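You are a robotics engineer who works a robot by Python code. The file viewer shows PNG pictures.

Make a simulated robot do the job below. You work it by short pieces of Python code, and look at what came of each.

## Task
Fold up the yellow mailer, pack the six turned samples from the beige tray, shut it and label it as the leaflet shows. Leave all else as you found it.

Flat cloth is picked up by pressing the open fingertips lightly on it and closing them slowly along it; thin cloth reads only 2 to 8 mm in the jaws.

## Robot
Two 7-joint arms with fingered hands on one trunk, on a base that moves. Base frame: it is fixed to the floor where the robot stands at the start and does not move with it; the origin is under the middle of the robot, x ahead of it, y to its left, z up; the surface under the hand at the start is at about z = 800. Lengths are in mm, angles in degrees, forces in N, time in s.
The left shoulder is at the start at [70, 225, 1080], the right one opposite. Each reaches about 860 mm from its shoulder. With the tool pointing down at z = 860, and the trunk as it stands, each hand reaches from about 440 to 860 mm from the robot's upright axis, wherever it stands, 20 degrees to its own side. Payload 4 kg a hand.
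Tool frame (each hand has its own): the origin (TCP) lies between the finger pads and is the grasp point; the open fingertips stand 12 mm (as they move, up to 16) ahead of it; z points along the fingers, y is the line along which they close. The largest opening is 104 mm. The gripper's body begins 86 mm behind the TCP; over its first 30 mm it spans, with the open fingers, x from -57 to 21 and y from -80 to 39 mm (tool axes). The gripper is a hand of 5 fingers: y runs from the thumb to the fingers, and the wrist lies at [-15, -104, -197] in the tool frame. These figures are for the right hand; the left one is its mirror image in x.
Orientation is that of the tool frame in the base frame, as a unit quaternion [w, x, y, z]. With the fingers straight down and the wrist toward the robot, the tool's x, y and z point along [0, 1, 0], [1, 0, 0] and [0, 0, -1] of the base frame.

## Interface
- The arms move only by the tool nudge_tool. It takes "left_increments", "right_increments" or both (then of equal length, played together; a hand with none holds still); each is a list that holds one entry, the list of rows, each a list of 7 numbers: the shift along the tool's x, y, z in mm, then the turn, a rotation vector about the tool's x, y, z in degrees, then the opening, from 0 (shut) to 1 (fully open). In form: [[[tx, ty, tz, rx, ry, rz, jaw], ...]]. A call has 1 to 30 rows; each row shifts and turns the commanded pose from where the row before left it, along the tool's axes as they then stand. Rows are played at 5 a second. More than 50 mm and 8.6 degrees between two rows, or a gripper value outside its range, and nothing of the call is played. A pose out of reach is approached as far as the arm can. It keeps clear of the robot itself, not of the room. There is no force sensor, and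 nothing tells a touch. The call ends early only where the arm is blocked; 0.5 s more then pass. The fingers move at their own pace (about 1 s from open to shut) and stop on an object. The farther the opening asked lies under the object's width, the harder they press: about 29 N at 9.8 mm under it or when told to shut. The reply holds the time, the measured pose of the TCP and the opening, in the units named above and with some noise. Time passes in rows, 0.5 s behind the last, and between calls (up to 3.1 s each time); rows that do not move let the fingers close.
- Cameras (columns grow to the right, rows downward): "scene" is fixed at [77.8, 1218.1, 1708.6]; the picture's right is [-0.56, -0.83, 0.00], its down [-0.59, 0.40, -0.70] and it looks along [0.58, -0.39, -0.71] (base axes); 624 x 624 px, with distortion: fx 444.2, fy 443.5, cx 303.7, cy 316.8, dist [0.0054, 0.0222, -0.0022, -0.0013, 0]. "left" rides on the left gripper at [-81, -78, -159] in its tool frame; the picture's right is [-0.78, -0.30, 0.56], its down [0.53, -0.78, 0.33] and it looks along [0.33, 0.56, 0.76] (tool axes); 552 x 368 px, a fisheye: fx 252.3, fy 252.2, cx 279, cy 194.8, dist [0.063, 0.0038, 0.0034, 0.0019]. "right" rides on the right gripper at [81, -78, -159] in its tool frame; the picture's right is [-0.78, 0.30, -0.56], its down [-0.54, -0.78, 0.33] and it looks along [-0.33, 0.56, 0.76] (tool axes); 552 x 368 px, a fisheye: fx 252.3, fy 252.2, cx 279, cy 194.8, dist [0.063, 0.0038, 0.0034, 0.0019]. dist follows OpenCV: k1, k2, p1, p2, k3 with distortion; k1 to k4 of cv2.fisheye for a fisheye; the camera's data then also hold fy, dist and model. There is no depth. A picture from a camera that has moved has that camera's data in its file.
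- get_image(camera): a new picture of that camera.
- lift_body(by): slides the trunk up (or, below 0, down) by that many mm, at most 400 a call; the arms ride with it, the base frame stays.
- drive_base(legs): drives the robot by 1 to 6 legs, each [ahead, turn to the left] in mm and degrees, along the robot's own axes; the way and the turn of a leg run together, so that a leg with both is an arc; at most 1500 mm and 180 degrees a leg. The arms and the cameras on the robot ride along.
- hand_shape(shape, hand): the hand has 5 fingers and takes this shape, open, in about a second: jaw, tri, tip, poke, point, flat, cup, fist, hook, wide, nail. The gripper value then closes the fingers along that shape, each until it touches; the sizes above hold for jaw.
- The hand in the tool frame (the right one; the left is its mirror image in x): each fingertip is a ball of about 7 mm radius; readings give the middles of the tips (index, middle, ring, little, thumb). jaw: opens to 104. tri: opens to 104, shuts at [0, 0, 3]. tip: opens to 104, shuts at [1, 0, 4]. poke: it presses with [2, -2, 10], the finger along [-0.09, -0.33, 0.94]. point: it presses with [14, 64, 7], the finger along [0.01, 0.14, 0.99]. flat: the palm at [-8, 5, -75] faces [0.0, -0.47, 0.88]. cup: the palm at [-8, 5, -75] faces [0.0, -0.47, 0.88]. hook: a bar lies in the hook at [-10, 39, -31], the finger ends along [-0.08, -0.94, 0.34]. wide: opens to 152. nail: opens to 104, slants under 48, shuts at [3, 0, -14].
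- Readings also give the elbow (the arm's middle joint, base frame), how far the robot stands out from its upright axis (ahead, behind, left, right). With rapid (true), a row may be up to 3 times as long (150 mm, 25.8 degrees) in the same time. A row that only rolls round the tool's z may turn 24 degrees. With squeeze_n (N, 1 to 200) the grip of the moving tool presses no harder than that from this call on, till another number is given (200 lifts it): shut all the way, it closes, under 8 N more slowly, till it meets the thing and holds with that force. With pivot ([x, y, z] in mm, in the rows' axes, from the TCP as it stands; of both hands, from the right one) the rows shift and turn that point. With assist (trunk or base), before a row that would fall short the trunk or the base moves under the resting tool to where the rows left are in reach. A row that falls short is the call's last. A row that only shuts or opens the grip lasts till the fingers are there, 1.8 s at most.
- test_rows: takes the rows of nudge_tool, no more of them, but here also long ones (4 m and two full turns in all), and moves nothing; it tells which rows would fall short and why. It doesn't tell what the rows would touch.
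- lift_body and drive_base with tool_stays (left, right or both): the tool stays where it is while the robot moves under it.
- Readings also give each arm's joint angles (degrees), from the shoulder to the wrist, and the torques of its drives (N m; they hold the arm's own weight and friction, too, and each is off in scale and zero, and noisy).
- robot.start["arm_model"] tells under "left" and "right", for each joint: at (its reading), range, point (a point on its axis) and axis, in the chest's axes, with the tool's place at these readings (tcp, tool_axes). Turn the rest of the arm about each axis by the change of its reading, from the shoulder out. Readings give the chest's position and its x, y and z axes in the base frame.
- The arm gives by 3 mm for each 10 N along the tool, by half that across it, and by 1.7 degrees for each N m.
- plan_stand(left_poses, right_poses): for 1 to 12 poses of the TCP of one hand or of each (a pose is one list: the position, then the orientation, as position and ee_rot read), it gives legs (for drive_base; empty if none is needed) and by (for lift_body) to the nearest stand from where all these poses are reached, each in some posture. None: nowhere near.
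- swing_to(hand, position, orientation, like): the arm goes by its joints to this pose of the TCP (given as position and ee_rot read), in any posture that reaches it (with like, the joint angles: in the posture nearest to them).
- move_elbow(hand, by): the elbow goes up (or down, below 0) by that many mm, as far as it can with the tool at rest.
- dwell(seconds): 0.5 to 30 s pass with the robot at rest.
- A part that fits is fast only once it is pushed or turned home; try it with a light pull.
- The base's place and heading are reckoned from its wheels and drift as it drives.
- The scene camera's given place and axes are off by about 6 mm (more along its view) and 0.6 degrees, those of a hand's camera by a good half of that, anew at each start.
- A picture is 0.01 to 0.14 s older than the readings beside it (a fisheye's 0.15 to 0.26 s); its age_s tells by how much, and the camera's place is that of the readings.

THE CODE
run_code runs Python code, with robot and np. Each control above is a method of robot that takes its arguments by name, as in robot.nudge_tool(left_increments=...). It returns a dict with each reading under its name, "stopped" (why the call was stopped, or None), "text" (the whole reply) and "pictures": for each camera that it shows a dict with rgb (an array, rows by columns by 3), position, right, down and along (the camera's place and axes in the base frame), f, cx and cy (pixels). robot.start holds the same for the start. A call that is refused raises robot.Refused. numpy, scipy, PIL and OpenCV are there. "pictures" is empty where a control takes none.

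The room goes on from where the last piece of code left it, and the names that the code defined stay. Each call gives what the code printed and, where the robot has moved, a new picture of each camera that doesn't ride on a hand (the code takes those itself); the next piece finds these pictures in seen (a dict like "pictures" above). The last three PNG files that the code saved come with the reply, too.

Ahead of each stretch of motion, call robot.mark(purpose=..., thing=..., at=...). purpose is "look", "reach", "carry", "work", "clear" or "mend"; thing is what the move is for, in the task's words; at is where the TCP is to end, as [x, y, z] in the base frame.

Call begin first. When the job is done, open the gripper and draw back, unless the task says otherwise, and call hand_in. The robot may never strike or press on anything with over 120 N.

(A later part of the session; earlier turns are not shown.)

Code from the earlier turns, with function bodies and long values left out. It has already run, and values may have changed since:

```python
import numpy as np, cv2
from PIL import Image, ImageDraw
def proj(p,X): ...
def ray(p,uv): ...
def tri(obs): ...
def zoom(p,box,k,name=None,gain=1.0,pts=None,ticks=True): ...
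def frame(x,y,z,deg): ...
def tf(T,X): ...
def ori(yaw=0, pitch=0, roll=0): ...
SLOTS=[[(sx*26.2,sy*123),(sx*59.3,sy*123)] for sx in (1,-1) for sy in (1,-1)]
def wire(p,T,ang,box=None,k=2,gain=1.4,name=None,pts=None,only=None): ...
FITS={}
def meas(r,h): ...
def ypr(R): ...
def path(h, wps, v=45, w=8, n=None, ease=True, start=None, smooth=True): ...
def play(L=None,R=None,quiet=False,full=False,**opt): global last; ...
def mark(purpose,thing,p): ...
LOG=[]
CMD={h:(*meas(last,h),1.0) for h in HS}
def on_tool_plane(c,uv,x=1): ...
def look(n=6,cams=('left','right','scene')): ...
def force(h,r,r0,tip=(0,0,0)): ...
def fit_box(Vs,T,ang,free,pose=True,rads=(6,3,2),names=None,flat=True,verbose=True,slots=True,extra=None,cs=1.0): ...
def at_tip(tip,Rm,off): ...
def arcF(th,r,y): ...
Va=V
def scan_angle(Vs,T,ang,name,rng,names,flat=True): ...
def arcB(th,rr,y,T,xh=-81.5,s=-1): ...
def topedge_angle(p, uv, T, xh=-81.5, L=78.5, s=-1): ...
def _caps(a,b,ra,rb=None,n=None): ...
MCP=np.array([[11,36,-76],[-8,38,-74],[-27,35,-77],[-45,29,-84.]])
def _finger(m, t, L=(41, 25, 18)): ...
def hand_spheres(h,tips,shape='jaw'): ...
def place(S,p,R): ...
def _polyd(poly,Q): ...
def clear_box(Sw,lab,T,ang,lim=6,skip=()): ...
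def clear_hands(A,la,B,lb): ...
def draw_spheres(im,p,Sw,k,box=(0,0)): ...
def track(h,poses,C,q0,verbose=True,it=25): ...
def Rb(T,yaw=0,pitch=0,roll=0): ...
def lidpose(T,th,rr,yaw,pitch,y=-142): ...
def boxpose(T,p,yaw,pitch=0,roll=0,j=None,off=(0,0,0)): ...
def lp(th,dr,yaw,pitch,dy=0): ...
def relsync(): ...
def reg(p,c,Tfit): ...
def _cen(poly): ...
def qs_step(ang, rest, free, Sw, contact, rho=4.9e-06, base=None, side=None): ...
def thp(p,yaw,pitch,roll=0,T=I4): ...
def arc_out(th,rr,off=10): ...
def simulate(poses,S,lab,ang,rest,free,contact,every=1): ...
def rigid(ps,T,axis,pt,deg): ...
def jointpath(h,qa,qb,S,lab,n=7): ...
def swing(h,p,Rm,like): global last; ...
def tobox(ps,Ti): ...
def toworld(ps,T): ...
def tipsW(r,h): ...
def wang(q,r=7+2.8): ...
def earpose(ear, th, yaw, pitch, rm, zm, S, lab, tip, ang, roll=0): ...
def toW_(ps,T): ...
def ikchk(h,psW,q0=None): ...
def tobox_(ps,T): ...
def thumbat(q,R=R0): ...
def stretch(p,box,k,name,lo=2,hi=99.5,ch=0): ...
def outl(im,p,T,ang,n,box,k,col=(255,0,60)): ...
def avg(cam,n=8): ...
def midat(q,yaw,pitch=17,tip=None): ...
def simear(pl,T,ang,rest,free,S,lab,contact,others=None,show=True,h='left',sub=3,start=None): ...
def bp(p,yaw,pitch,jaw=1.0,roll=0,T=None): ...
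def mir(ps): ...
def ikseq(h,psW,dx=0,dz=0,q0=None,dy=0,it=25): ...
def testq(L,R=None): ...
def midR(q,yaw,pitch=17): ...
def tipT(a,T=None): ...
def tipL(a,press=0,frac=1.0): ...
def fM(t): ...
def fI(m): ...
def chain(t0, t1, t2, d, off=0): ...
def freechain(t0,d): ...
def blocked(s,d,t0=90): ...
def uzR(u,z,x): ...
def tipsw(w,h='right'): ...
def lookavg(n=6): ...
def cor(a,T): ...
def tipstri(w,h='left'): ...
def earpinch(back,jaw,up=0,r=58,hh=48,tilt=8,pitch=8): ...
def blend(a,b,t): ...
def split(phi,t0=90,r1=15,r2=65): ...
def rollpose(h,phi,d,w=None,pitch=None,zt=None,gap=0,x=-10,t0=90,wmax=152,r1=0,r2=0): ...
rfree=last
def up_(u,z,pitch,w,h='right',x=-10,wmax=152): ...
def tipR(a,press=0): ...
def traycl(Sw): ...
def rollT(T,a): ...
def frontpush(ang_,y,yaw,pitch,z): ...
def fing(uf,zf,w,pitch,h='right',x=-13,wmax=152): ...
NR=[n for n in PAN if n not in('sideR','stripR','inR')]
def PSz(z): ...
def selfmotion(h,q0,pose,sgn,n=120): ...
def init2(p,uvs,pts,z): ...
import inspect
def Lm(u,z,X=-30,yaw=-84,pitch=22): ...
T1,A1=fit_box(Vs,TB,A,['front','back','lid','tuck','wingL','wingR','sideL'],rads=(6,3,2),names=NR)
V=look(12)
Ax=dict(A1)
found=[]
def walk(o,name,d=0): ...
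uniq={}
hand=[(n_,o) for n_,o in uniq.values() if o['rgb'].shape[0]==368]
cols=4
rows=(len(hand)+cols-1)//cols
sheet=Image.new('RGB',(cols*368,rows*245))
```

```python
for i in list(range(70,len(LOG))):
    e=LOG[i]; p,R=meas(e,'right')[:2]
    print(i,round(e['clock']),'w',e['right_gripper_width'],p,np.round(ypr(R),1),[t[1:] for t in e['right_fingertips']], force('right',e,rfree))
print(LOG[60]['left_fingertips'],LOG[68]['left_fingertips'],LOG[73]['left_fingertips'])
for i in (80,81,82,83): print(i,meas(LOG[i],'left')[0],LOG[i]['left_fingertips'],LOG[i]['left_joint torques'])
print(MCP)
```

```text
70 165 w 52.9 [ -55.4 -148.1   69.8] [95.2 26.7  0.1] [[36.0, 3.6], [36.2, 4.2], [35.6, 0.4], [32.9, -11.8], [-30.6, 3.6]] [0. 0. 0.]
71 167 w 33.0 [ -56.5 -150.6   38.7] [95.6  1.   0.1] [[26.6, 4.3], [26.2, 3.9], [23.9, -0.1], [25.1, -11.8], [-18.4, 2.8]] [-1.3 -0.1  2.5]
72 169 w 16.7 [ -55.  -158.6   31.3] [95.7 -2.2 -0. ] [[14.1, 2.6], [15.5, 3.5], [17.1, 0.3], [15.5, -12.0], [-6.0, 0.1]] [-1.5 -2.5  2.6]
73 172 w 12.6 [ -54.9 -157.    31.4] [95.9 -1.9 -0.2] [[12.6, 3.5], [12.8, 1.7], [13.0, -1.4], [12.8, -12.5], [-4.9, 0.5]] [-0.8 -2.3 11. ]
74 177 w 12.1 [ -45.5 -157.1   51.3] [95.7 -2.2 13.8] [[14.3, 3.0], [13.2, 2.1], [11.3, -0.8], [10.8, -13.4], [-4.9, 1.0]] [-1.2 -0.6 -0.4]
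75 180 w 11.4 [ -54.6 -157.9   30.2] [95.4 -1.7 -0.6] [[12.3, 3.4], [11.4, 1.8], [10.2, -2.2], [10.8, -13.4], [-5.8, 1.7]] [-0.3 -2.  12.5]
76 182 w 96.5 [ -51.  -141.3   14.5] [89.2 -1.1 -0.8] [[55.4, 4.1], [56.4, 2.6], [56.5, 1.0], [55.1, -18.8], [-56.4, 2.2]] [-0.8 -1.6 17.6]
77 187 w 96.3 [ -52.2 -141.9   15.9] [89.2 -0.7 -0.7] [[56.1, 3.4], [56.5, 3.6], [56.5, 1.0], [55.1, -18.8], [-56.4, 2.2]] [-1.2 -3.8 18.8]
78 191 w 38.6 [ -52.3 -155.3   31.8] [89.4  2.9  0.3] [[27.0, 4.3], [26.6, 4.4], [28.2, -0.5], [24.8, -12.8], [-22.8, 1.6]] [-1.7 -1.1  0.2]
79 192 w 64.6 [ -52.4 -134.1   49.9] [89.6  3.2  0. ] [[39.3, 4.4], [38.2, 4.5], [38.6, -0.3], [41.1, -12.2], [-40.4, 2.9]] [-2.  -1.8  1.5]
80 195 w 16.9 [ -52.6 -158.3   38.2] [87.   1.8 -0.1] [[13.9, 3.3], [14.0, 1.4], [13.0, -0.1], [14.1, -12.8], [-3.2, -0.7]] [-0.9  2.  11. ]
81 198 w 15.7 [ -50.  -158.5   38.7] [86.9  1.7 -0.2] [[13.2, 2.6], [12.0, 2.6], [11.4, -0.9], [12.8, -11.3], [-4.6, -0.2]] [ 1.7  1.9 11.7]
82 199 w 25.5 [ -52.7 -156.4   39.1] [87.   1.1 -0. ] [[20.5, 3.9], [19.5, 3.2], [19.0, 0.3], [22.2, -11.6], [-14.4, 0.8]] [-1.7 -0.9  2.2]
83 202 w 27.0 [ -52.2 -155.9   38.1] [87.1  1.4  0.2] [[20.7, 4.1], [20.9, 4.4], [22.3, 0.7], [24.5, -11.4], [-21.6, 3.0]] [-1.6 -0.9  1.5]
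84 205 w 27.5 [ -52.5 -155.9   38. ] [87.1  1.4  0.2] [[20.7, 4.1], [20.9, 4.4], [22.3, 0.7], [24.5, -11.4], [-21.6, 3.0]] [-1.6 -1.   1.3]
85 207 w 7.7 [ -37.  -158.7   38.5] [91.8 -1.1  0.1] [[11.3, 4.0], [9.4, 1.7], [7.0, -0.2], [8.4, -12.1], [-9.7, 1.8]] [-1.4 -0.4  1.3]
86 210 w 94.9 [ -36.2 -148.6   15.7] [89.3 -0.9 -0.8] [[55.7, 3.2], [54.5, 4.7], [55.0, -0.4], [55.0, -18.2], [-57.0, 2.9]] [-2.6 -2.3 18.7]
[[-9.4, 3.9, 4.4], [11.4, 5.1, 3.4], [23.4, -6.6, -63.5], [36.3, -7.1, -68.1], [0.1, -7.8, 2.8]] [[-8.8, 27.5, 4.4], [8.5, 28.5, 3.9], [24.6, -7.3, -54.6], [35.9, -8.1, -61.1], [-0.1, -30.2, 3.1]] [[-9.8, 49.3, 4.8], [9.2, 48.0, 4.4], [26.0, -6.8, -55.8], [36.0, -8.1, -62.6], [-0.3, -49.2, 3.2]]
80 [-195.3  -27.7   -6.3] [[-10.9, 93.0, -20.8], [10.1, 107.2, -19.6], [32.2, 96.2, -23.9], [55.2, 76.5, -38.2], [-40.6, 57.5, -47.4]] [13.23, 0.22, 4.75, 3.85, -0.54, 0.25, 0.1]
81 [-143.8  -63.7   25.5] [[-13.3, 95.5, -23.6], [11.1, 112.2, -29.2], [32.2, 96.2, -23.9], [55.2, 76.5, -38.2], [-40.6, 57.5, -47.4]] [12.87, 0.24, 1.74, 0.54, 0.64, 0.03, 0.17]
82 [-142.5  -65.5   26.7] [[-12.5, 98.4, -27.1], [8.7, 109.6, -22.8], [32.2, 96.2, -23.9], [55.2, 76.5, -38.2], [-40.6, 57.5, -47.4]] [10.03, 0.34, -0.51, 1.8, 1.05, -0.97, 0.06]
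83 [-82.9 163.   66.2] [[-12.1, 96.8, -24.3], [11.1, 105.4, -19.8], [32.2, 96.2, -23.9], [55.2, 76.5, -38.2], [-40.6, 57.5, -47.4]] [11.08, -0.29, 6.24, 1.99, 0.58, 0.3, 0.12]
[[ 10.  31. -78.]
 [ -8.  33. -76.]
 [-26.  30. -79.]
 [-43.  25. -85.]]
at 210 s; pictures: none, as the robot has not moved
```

```python
TB=T1; A=dict(A1); A.update(sideR=88,stripR=58,inR=74)
a=up_(16,30,-1,112); b=up_(22,58,3,112)
pr=path('right',[(a[0],ori(86,-1),112/152),b],n=5)
pr=[(p,R,112/152) for p,R,j in pr]
print([np.round(p) for p,R,j in pr], ypr(pr[-1][1]))
if testq(None,pr):
    mark('mend','right inner wall of the yellow mailer',pr[-1][0])
    r=play(None,pr)
    r=robot.hand_shape(shape='tri',hand='right'); last=r; LOG.append(r)
    CMD['right']=(CMD['right'][0],CMD['right'][1],1.0)
    V=look(6); print(r['right_fingertips'])
    zoom(V['scene'],(430,240,540,350),9,'a.png',gain=1.8)
    zoom(V['right'],(170,100,460,368),4,'b.png',gain=1.8)
    zoom(V['left'],(180,0,320,120),8,'c.png',gain=1.8)
```

```text
[array([ -37., -149.,   12.]), array([ -37., -149.,   25.]), array([ -37., -148.,   41.]), array([ -36., -145.,   54.]), array([ -36., -143.,   60.])] [82.7  3.   0. ]
OK
t=211.7 stopped=None
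 l p=[-20.5 311.4 -18.7] dev=[ 1.3 -1.8  0.8] ypr=[-90.2  22.   -0.1] dang=0.2 w=0.1 el=[-313.  487.  153.] q=[ 24.  55. -24.  78. 118. -85. -91.]
 r p=[ -36.3 -144.9   59.3] dev=[-0.2 -2.1 -0.2] ypr=[82.4  2.9  0.3] dang=0.4 w=112.1 el=[-253. -462.  158.] q=[ 42.  46. -41. 112.  87. -76. -35.]
[[8.5, 58.6, 3.0], [-8.8, 59.5, 3.8], [-25.6, -7.0, -51.7], [-36.9, -8.3, -56.0], [-0.4, -59.5, 1.0]]
at 218 s; pictures: scene, a.png, b.png, c.png
```

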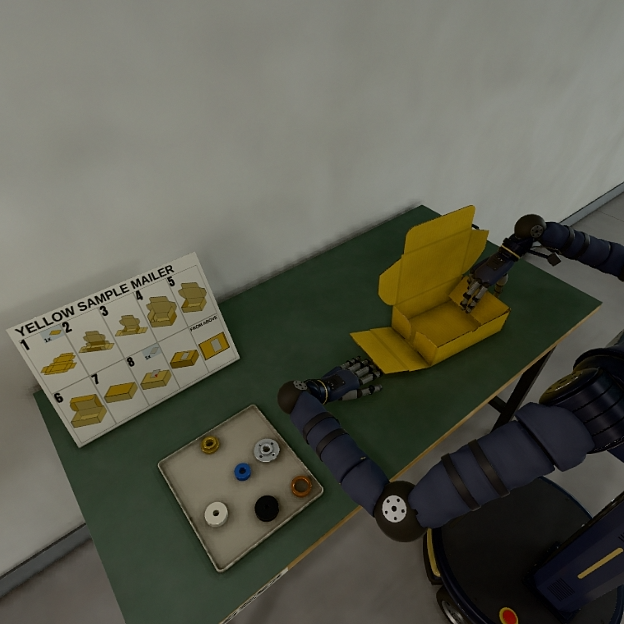

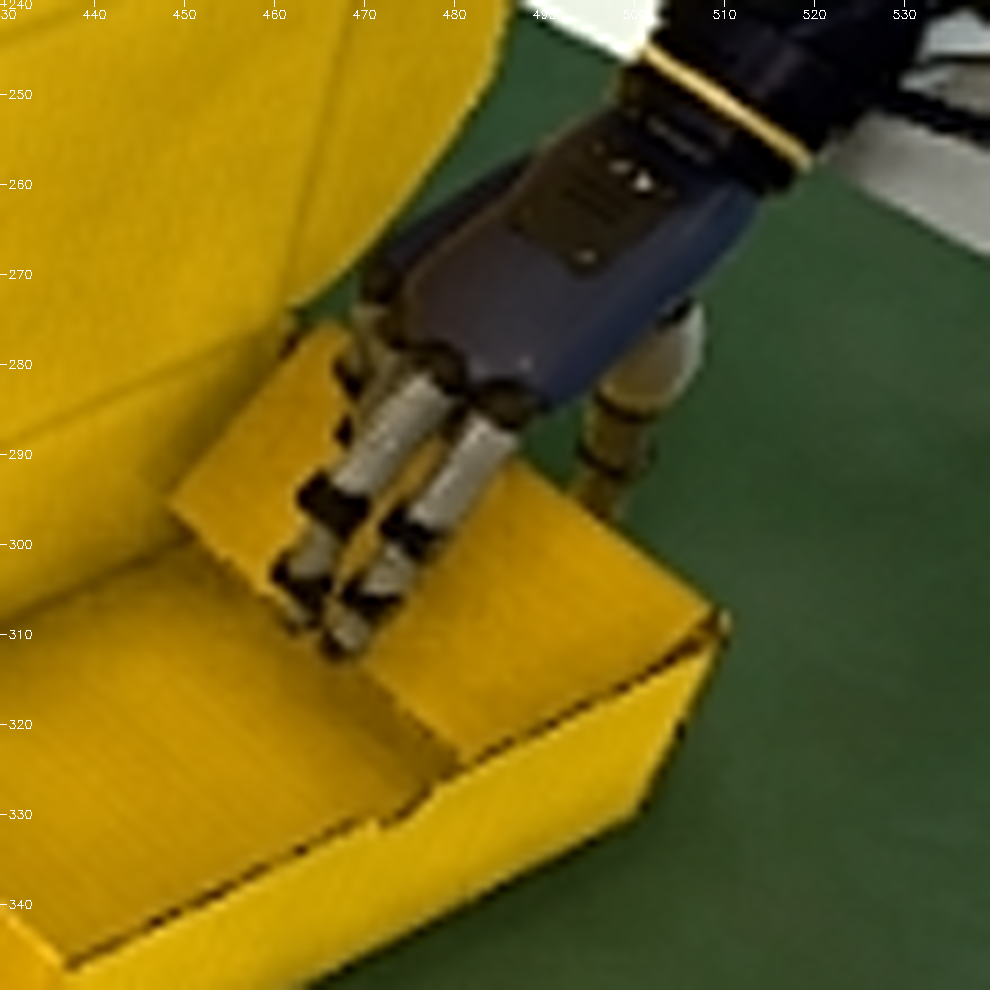

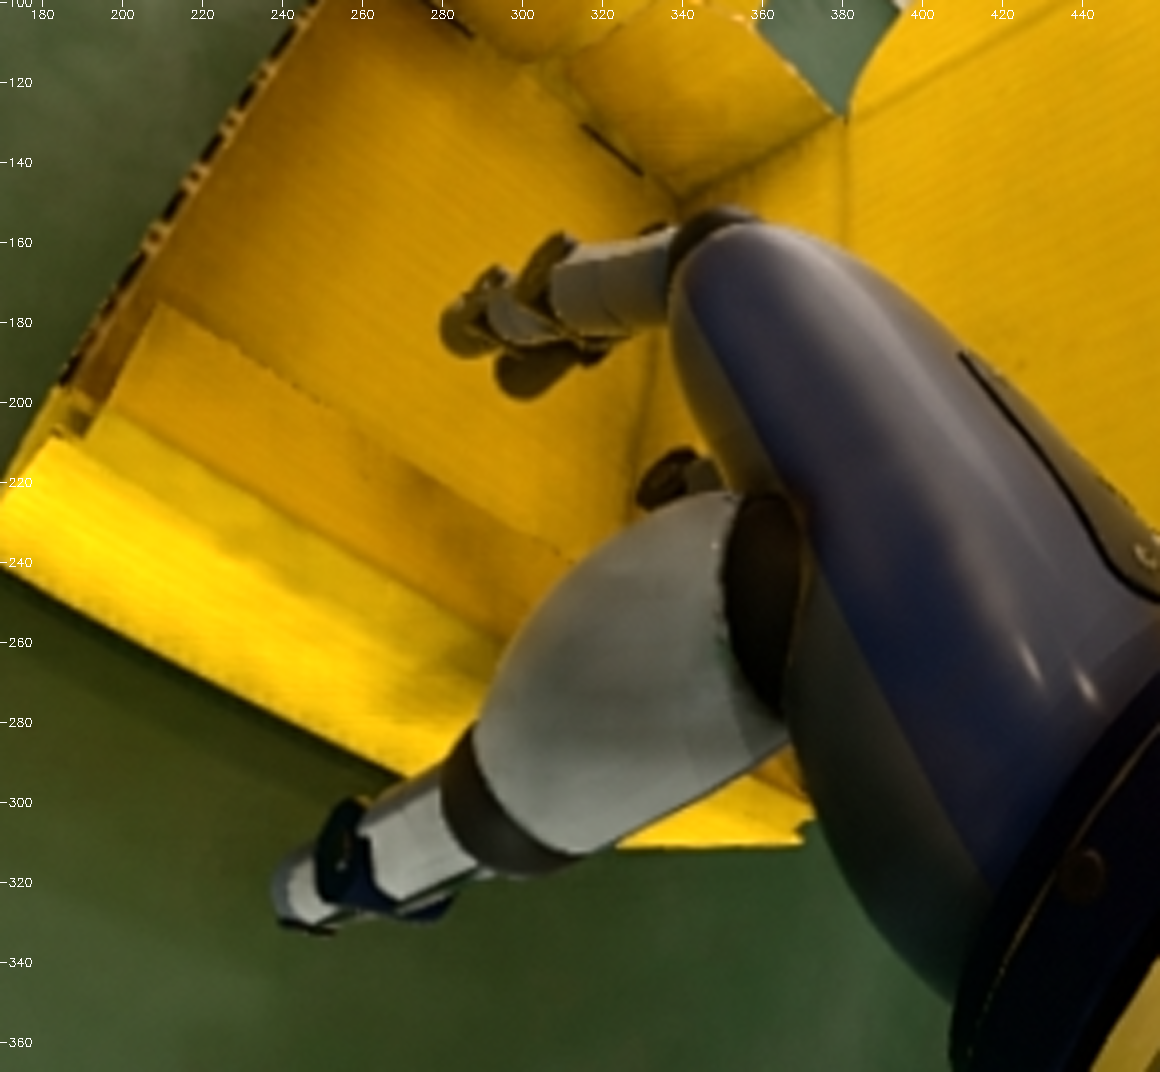

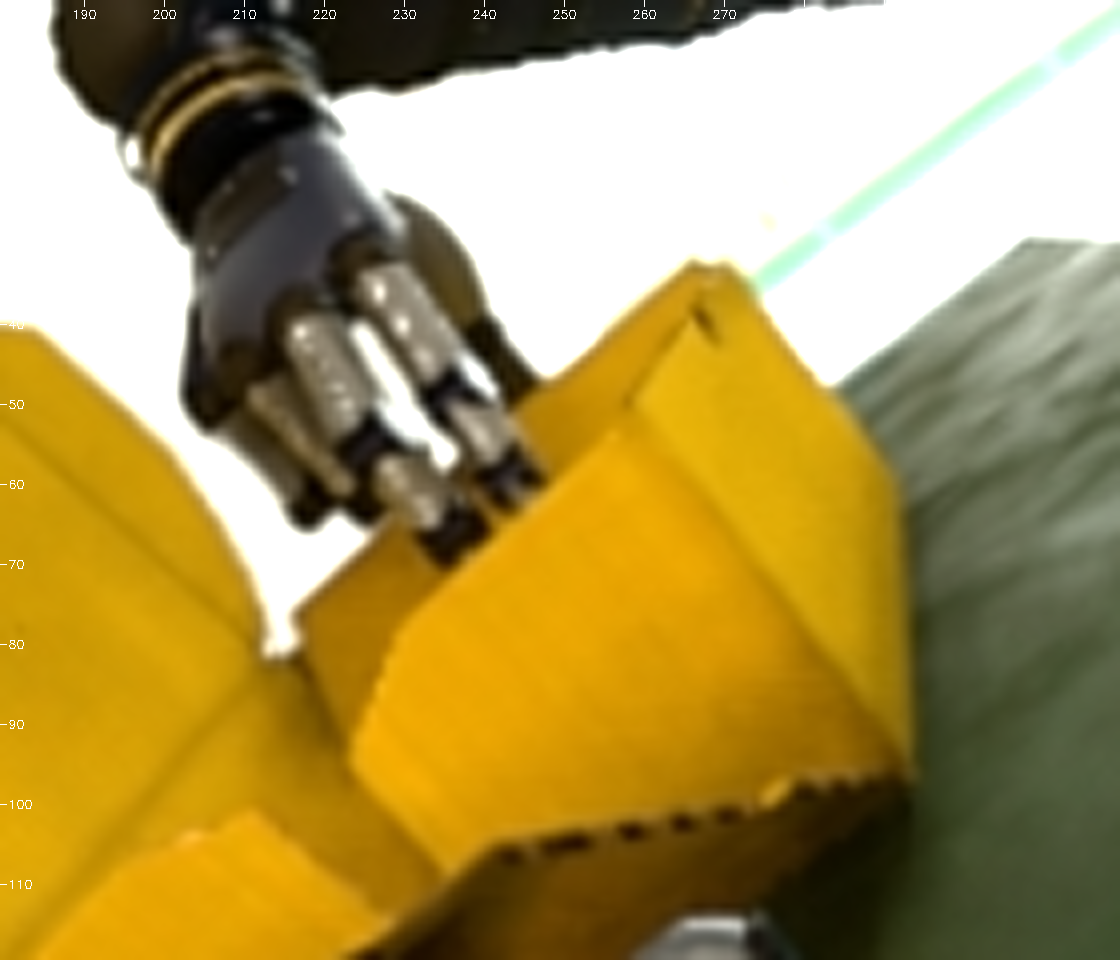

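```python
V=look(12); Vs=[V['scene'],V['left'],V['right']]
T1,A1=fit_box(Vs,TB,A,['front','back','lid','tuck','wingL','wingR','sideL'],rads=(4,2),names=NR)
Ax=dict(A1); Ax.update(sideR=84,stripR=56,inR=74)
wire(V['right'],T1,Ax,(165,160,305,290),8,name='a.png',only=['sideR','stripR','inR','front'],gain=1.3)
wire(V['left'],T1,Ax,(205,20,285,95),12,name='b.png',only=['sideR','stripR','inR','front','back'],gain=1.0)
zoom(V['left'],(205,20,285,95),12,'c.png',gain=1.0)
```

```text
([-11.9, -37.5, 1.5], [-7.31, 0.0, 0.0]) {'front': 85.8, 'back': 85.3, 'lid': 0.5, 'wingL': 3.0, 'ebL': 90.0, 'efL': 92.0, 'wingR': 2.5, 'ebR': 92.0, 'efR': 93.0, 'sideR': 88.0, 'stripR': 58.0, 'inR': 74.0, 'sideL': 22.4, 'stripL': 0.0, 'inL': 0.0, 'tuck': 0.2} [147, 91, 95] 0.19 [[-0.0, 0.0, 0.1], [-1.1, 0.2, -1.0], [-2.6, 0.1, -0.5]]
at 229 s; pictures: a.png, b.png, c.png
```

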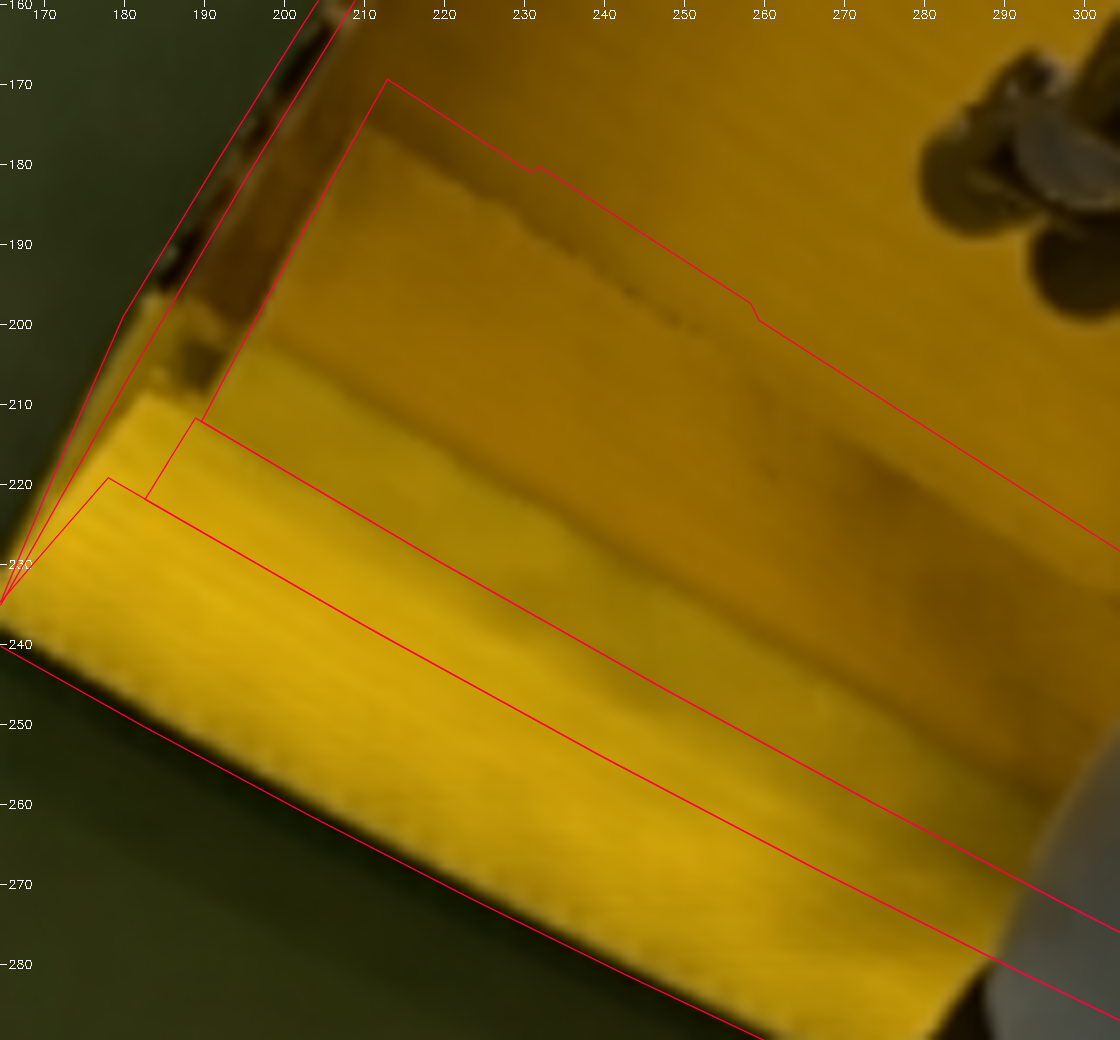

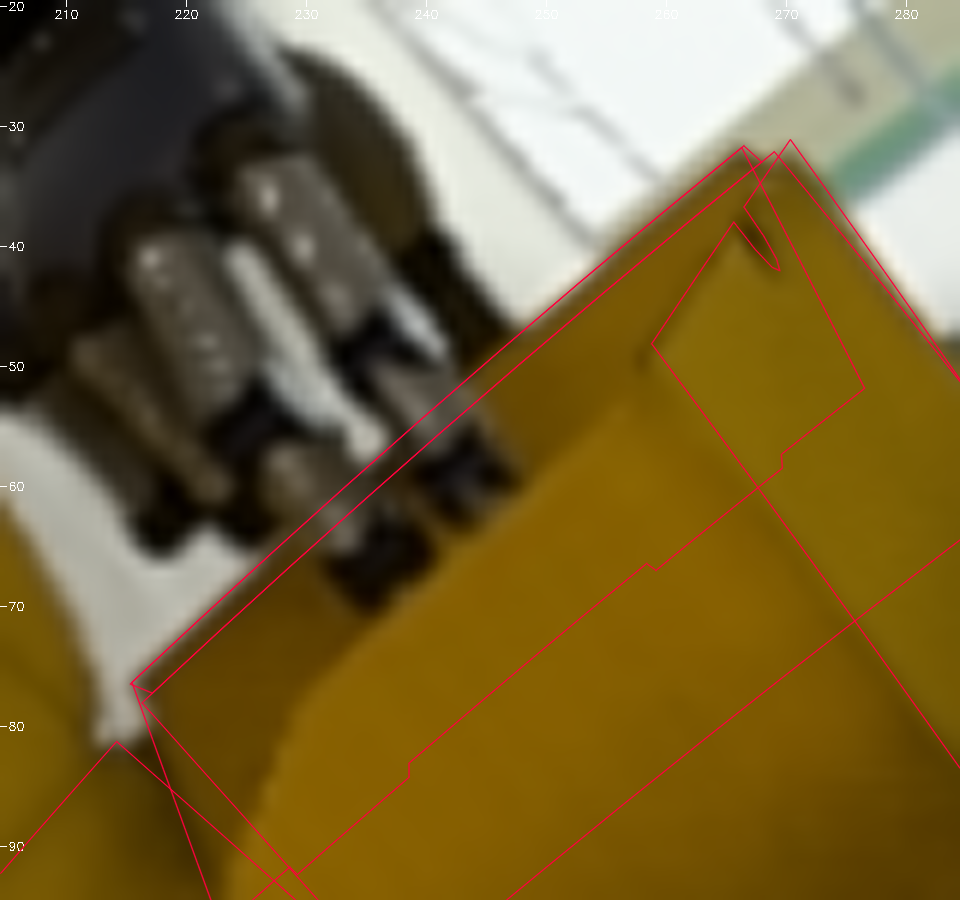

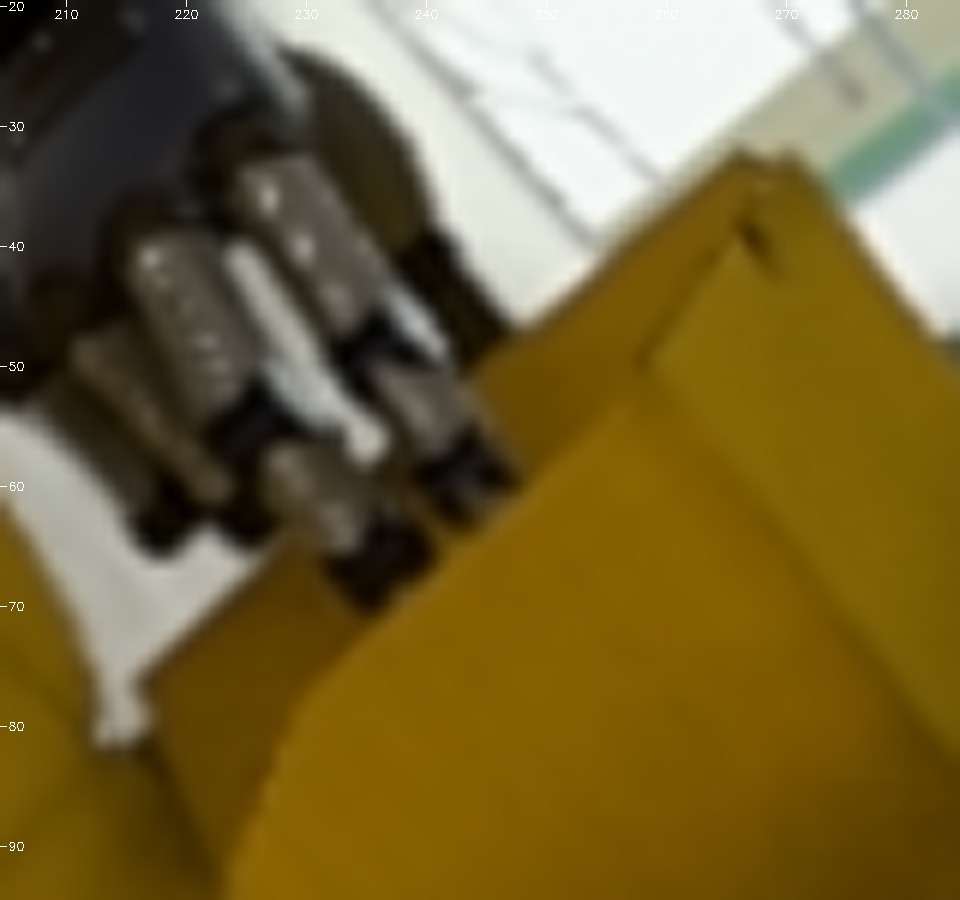

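```python
TB=T1; A=dict(A1); A.update(sideR=90,stripR=60,inR=76)
def triP(h,u,z,w,pitch=0,x=-10):
    p,R,j=up_(u,z,pitch,w,h,x,104); return (p,R,max(0,w)/104)
pr=[triP('right',*a) for a in [(23,55,84,2.5),(24,52,64,2),(23,50,48,1.5),(18,50,36,1),(13,50,26,0.5),(9,50,17,0),(5.5,50,10,0),(3.5,50,0,0),(3.5,50,0,0)]]
print([np.round(p) for p,R,j in pr],[round(j,2) for p,R,j in pr])
if testq(None,pr):
    mark('work','right inner wall of the yellow mailer',pr[-1][0])
    r=play(None,pr)
    print(r['right_fingertips'],force('right',r,rfree))
    V=look(6); Vp=V
    zoom(V['scene'],(430,240,540,350),9,'a.png',gain=1.8)
    zoom(V['right'],(170,100,460,368),4,'b.png',gain=1.6)
    zoom(V['left'],(205,20,285,95),12,'c.png',gain=1.0)
```

```text
[array([ -35., -142.,   56.]), array([ -35., -141.,   54.]), array([ -35., -142.,   52.]), array([ -36., -147.,   52.]), array([ -37., -152.,   52.]), array([ -37., -156.,   52.]), array([ -38., -159.,   52.]), array([ -38., -161.,   52.]), array([ -38., -161.,   52.])] [0.81, 0.62, 0.46, 0.35, 0.25, 0.16, 0.1, 0.0, 0.0]
OK
t=233.1 stopped=None
 l p=[-22.3 312.6 -18.7] dev=[-0.5 -0.6  0.8] ypr=[-90.2  22.   -0.1] dang=0.2 w=0.1 el=[-316.  488.  153.] q=[ 23.  56. -24.  78. 118. -85. -91.]
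 r p=[ -37.3 -161.    50.7] dev=[ 0.5  0.3 -0.8] ypr=[82.8  0.1 -0.1] dang=0.2 w=13.2 el=[-258. -467.  162.] q=[ 42.  48. -42. 112.  86. -78. -36.]
[[9.0, 12.4, 2.9], [-10.5, 7.5, -0.3], [-24.8, -6.3, -63.5], [-36.3, -6.5, -67.7], [2.0, -8.2, -0.5]] [-1.9 -0.9  1.5]
at 233 s; pictures: scene, a.png, b.png, c.png
```

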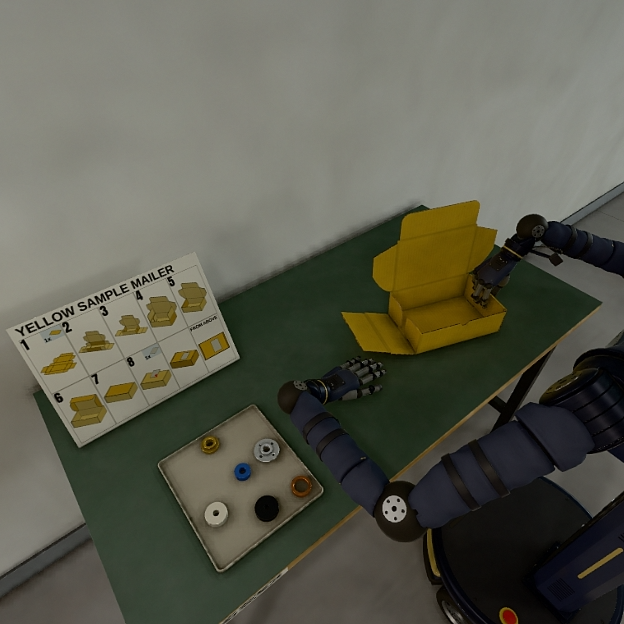

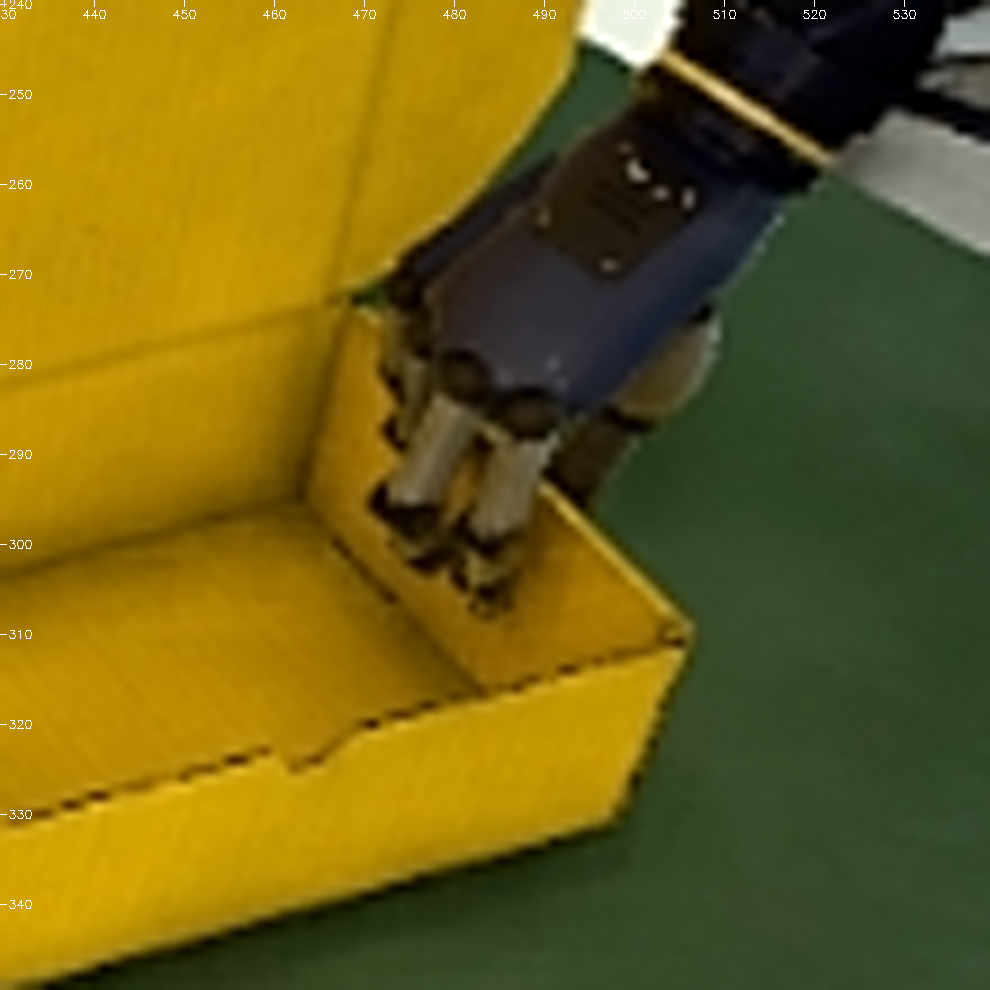

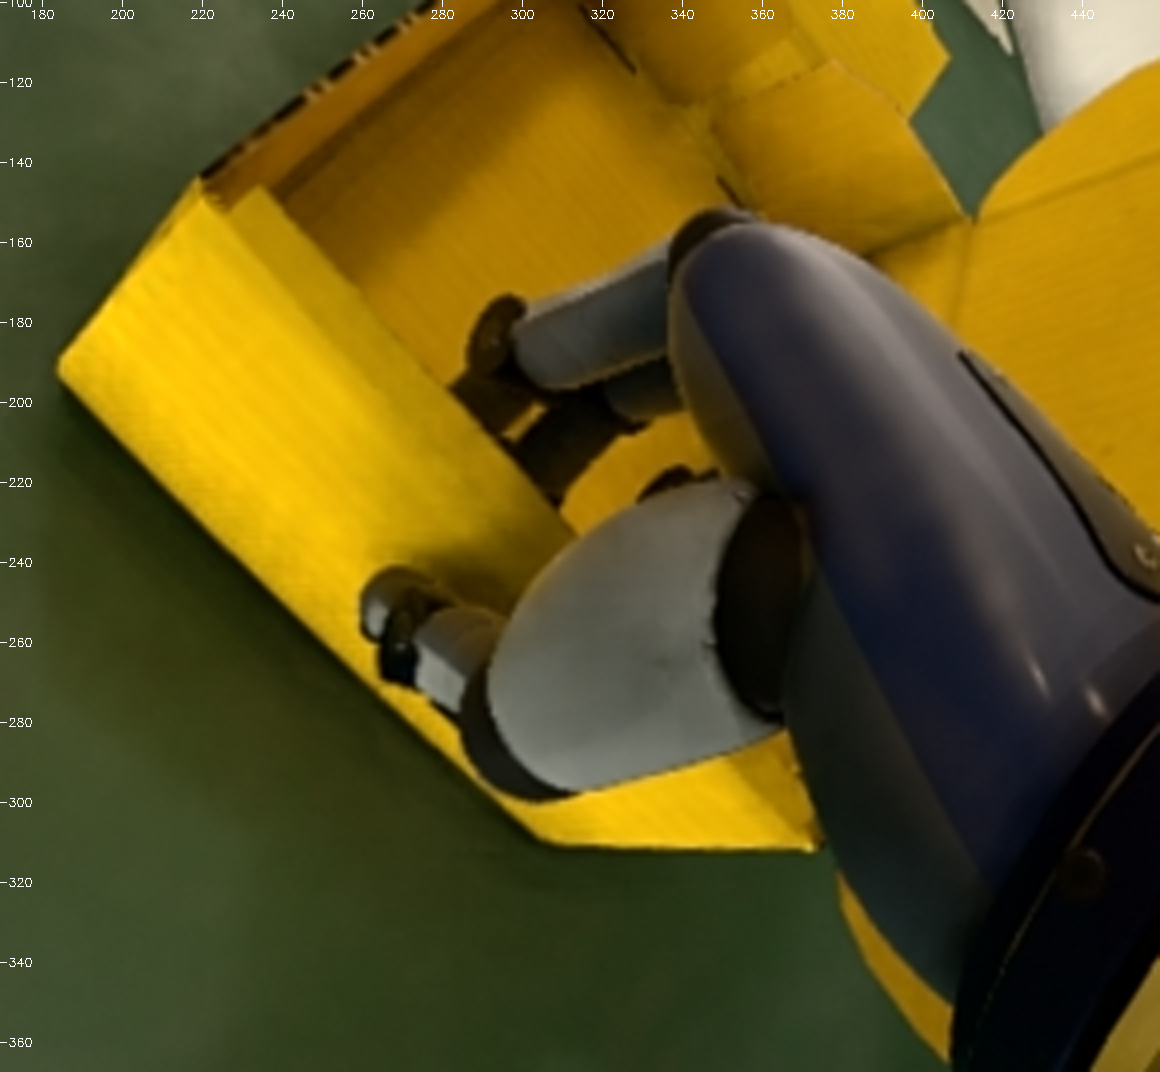

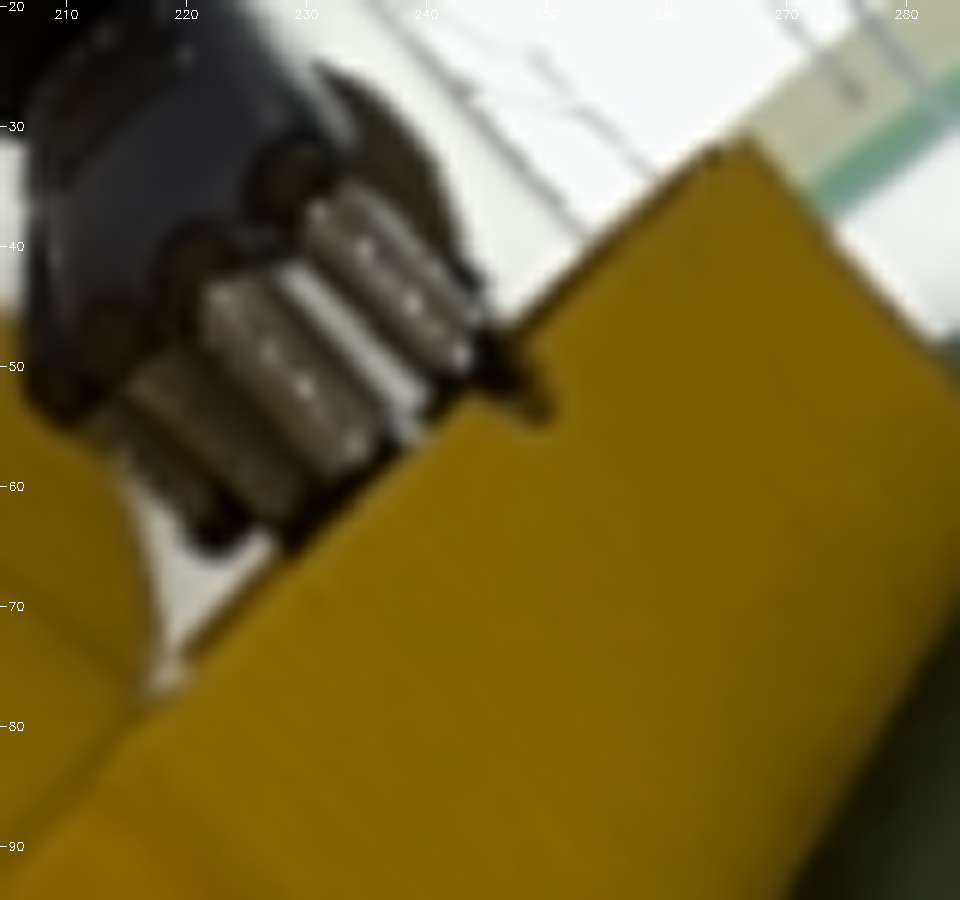

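```python
Vs=[V['scene'],V['left'],V['right']]
Ag=dict(A); Ag.update(sideR=90,stripR=80,inR=100)
Tg=frame(18,-49,1.5,-22)
T1,A1=fit_box(Vs,Tg,Ag,['front','back','lid','tuck','wingL','wingR','sideL'],rads=(10,6,3,2),names=NR)
T6_,A6_=fit_box6(Vs,T1,A1,['front','back','lid','tuck','wingL','wingR','sideL'],rads=(3,2),names=NR)[:2]
p,R=meas(last,'right')[:2]
for X in (-40,0,10,20,30): print(X, R.T@(tf(T1,np.array([X,-126,80.]))-p))
wire(V['right'],T6_,A6_,(170,100,460,368),4,name='a.png',only=['sideR','stripR','front','back'],gain=1.3)
wire(V['scene'],T6_,A6_,(440,260,520,340),12,name='b.png',only=['sideR','stripR','inR','front','back'],gain=1.7)
```

```text
([12.9, -45.1, 1.5], [-21.14, 0.0, 0.0]) {'front': 87.6, 'back': 84.8, 'lid': -1.8, 'wingL': 2.1, 'ebL': 90.0, 'efL': 92.0, 'wingR': -3.8, 'ebR': 92.0, 'efR': 93.0, 'sideR': 90.0, 'stripR': 80.0, 'inR': 100.0, 'sideL': 22.5, 'stripL': 0.0, 'inL': 0.0, 'tuck': 0.0} [127, 79, 91] 0.3 [[-0.1, -0.2, -0.0], [-1.3, -1.7, -0.9], [-3.2, -1.3, -1.4]]
([4.5, -45.5, 3.9], [-20.46, 2.97, -0.97]) {'front': 86.2, 'back': 81.3, 'lid': 5.0, 'wingL': 1.5, 'ebL': 90.0, 'efL': 92.0, 'wingR': -0.3, 'ebR': 92.0, 'efR': 93.0, 'sideR': 90.0, 'stripR': 80.0, 'inR': 100.0, 'sideL': 22.8, 'stripL': 0.0, 'inL': 0.0, 'tuck': -3.2} [149, 101, 33] 0.22 [[-0.1, -0.1, -0.0], [0.2, -0.1, 1.2], [-2.6, -0.1, -0.4]]
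-40 [ 33.7   8.6 -30.8]
0 [ -5.1  -1.  -30.8]
10 [-14.8  -3.4 -30.8]
20 [-24.5  -5.8 -30.8]
30 [-34.2  -8.2 -30.8]
at 233 s; pictures: a.png, b.png
```

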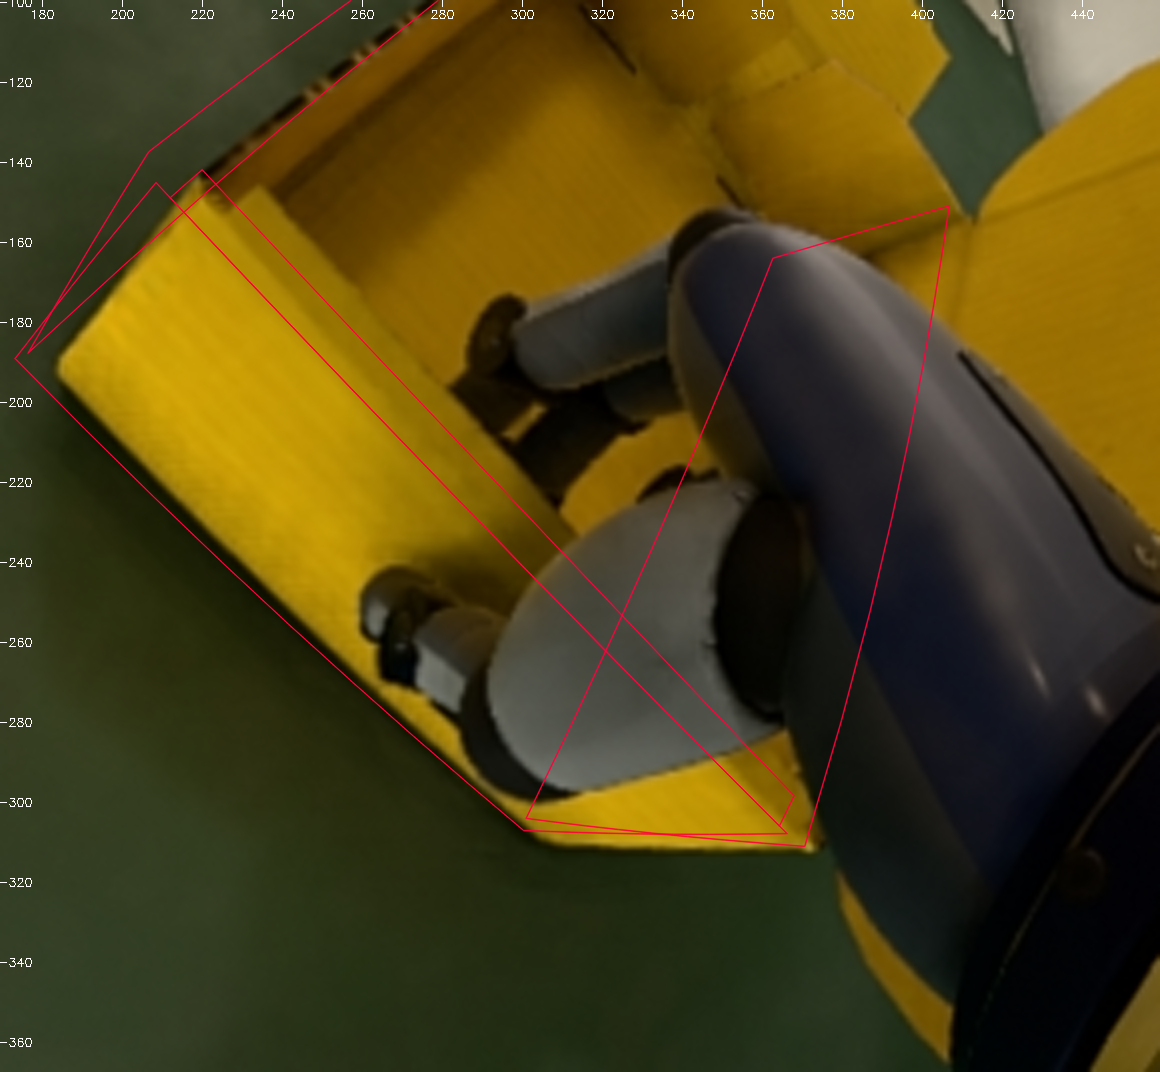

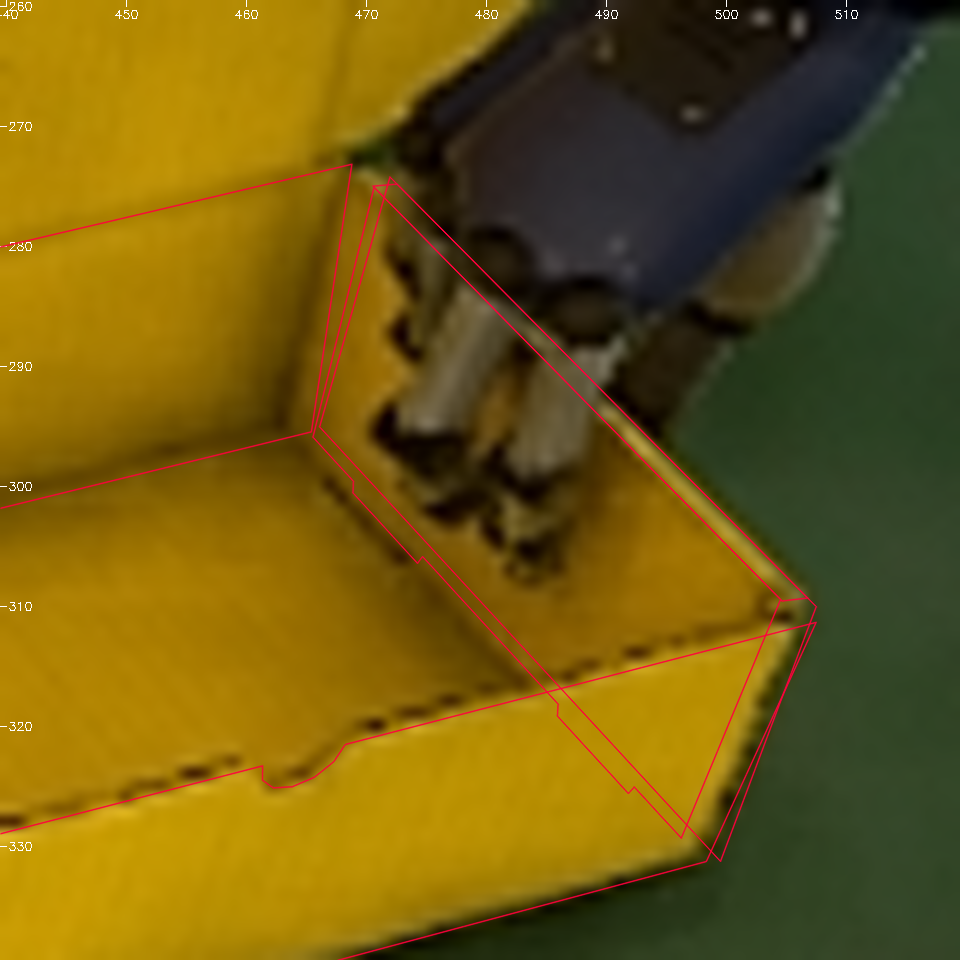

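```python
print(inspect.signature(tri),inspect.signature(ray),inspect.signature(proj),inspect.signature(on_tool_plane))
p,R=meas(last,'right')[:2]
def dr(name,cam,pts,box,k,gain=1.5):
    zoom(V[cam],box,k,name,gain=gain,pts=pts)
def Wp(q): return p+R@np.array(q,float)
pts=[Wp(q) for q in [(-24.8,-6.3,-63.5),(-25,-3,-43),(-25.5,21,-39),(-26,30,-79),(-36.3,-6.5,-67.7),(-38,-3,-52),(-40,17,-51),(-43,25,-85)]]
for c in ('scene','right','left'): print(c,np.round(proj(V[c],np.array(pts)),1).tolist())
zoom(V['scene'],(460,260,500,310),20,'a.png',gain=3.0)
zoom(V['left'],(205,35,255,80),20,'b.png',gain=2.5)
zoom(V['right'],(290,185,380,255),12,'c.png',gain=2.5)
```

```text
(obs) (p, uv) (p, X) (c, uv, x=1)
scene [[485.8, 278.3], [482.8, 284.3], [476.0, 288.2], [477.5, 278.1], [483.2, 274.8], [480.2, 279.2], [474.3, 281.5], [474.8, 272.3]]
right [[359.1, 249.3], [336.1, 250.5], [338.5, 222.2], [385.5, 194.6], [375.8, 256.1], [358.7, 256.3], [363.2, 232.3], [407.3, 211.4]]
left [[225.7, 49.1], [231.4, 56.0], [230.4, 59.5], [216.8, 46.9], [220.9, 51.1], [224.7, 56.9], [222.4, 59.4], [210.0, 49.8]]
at 233 s; pictures: a.png, b.png, c.png
```

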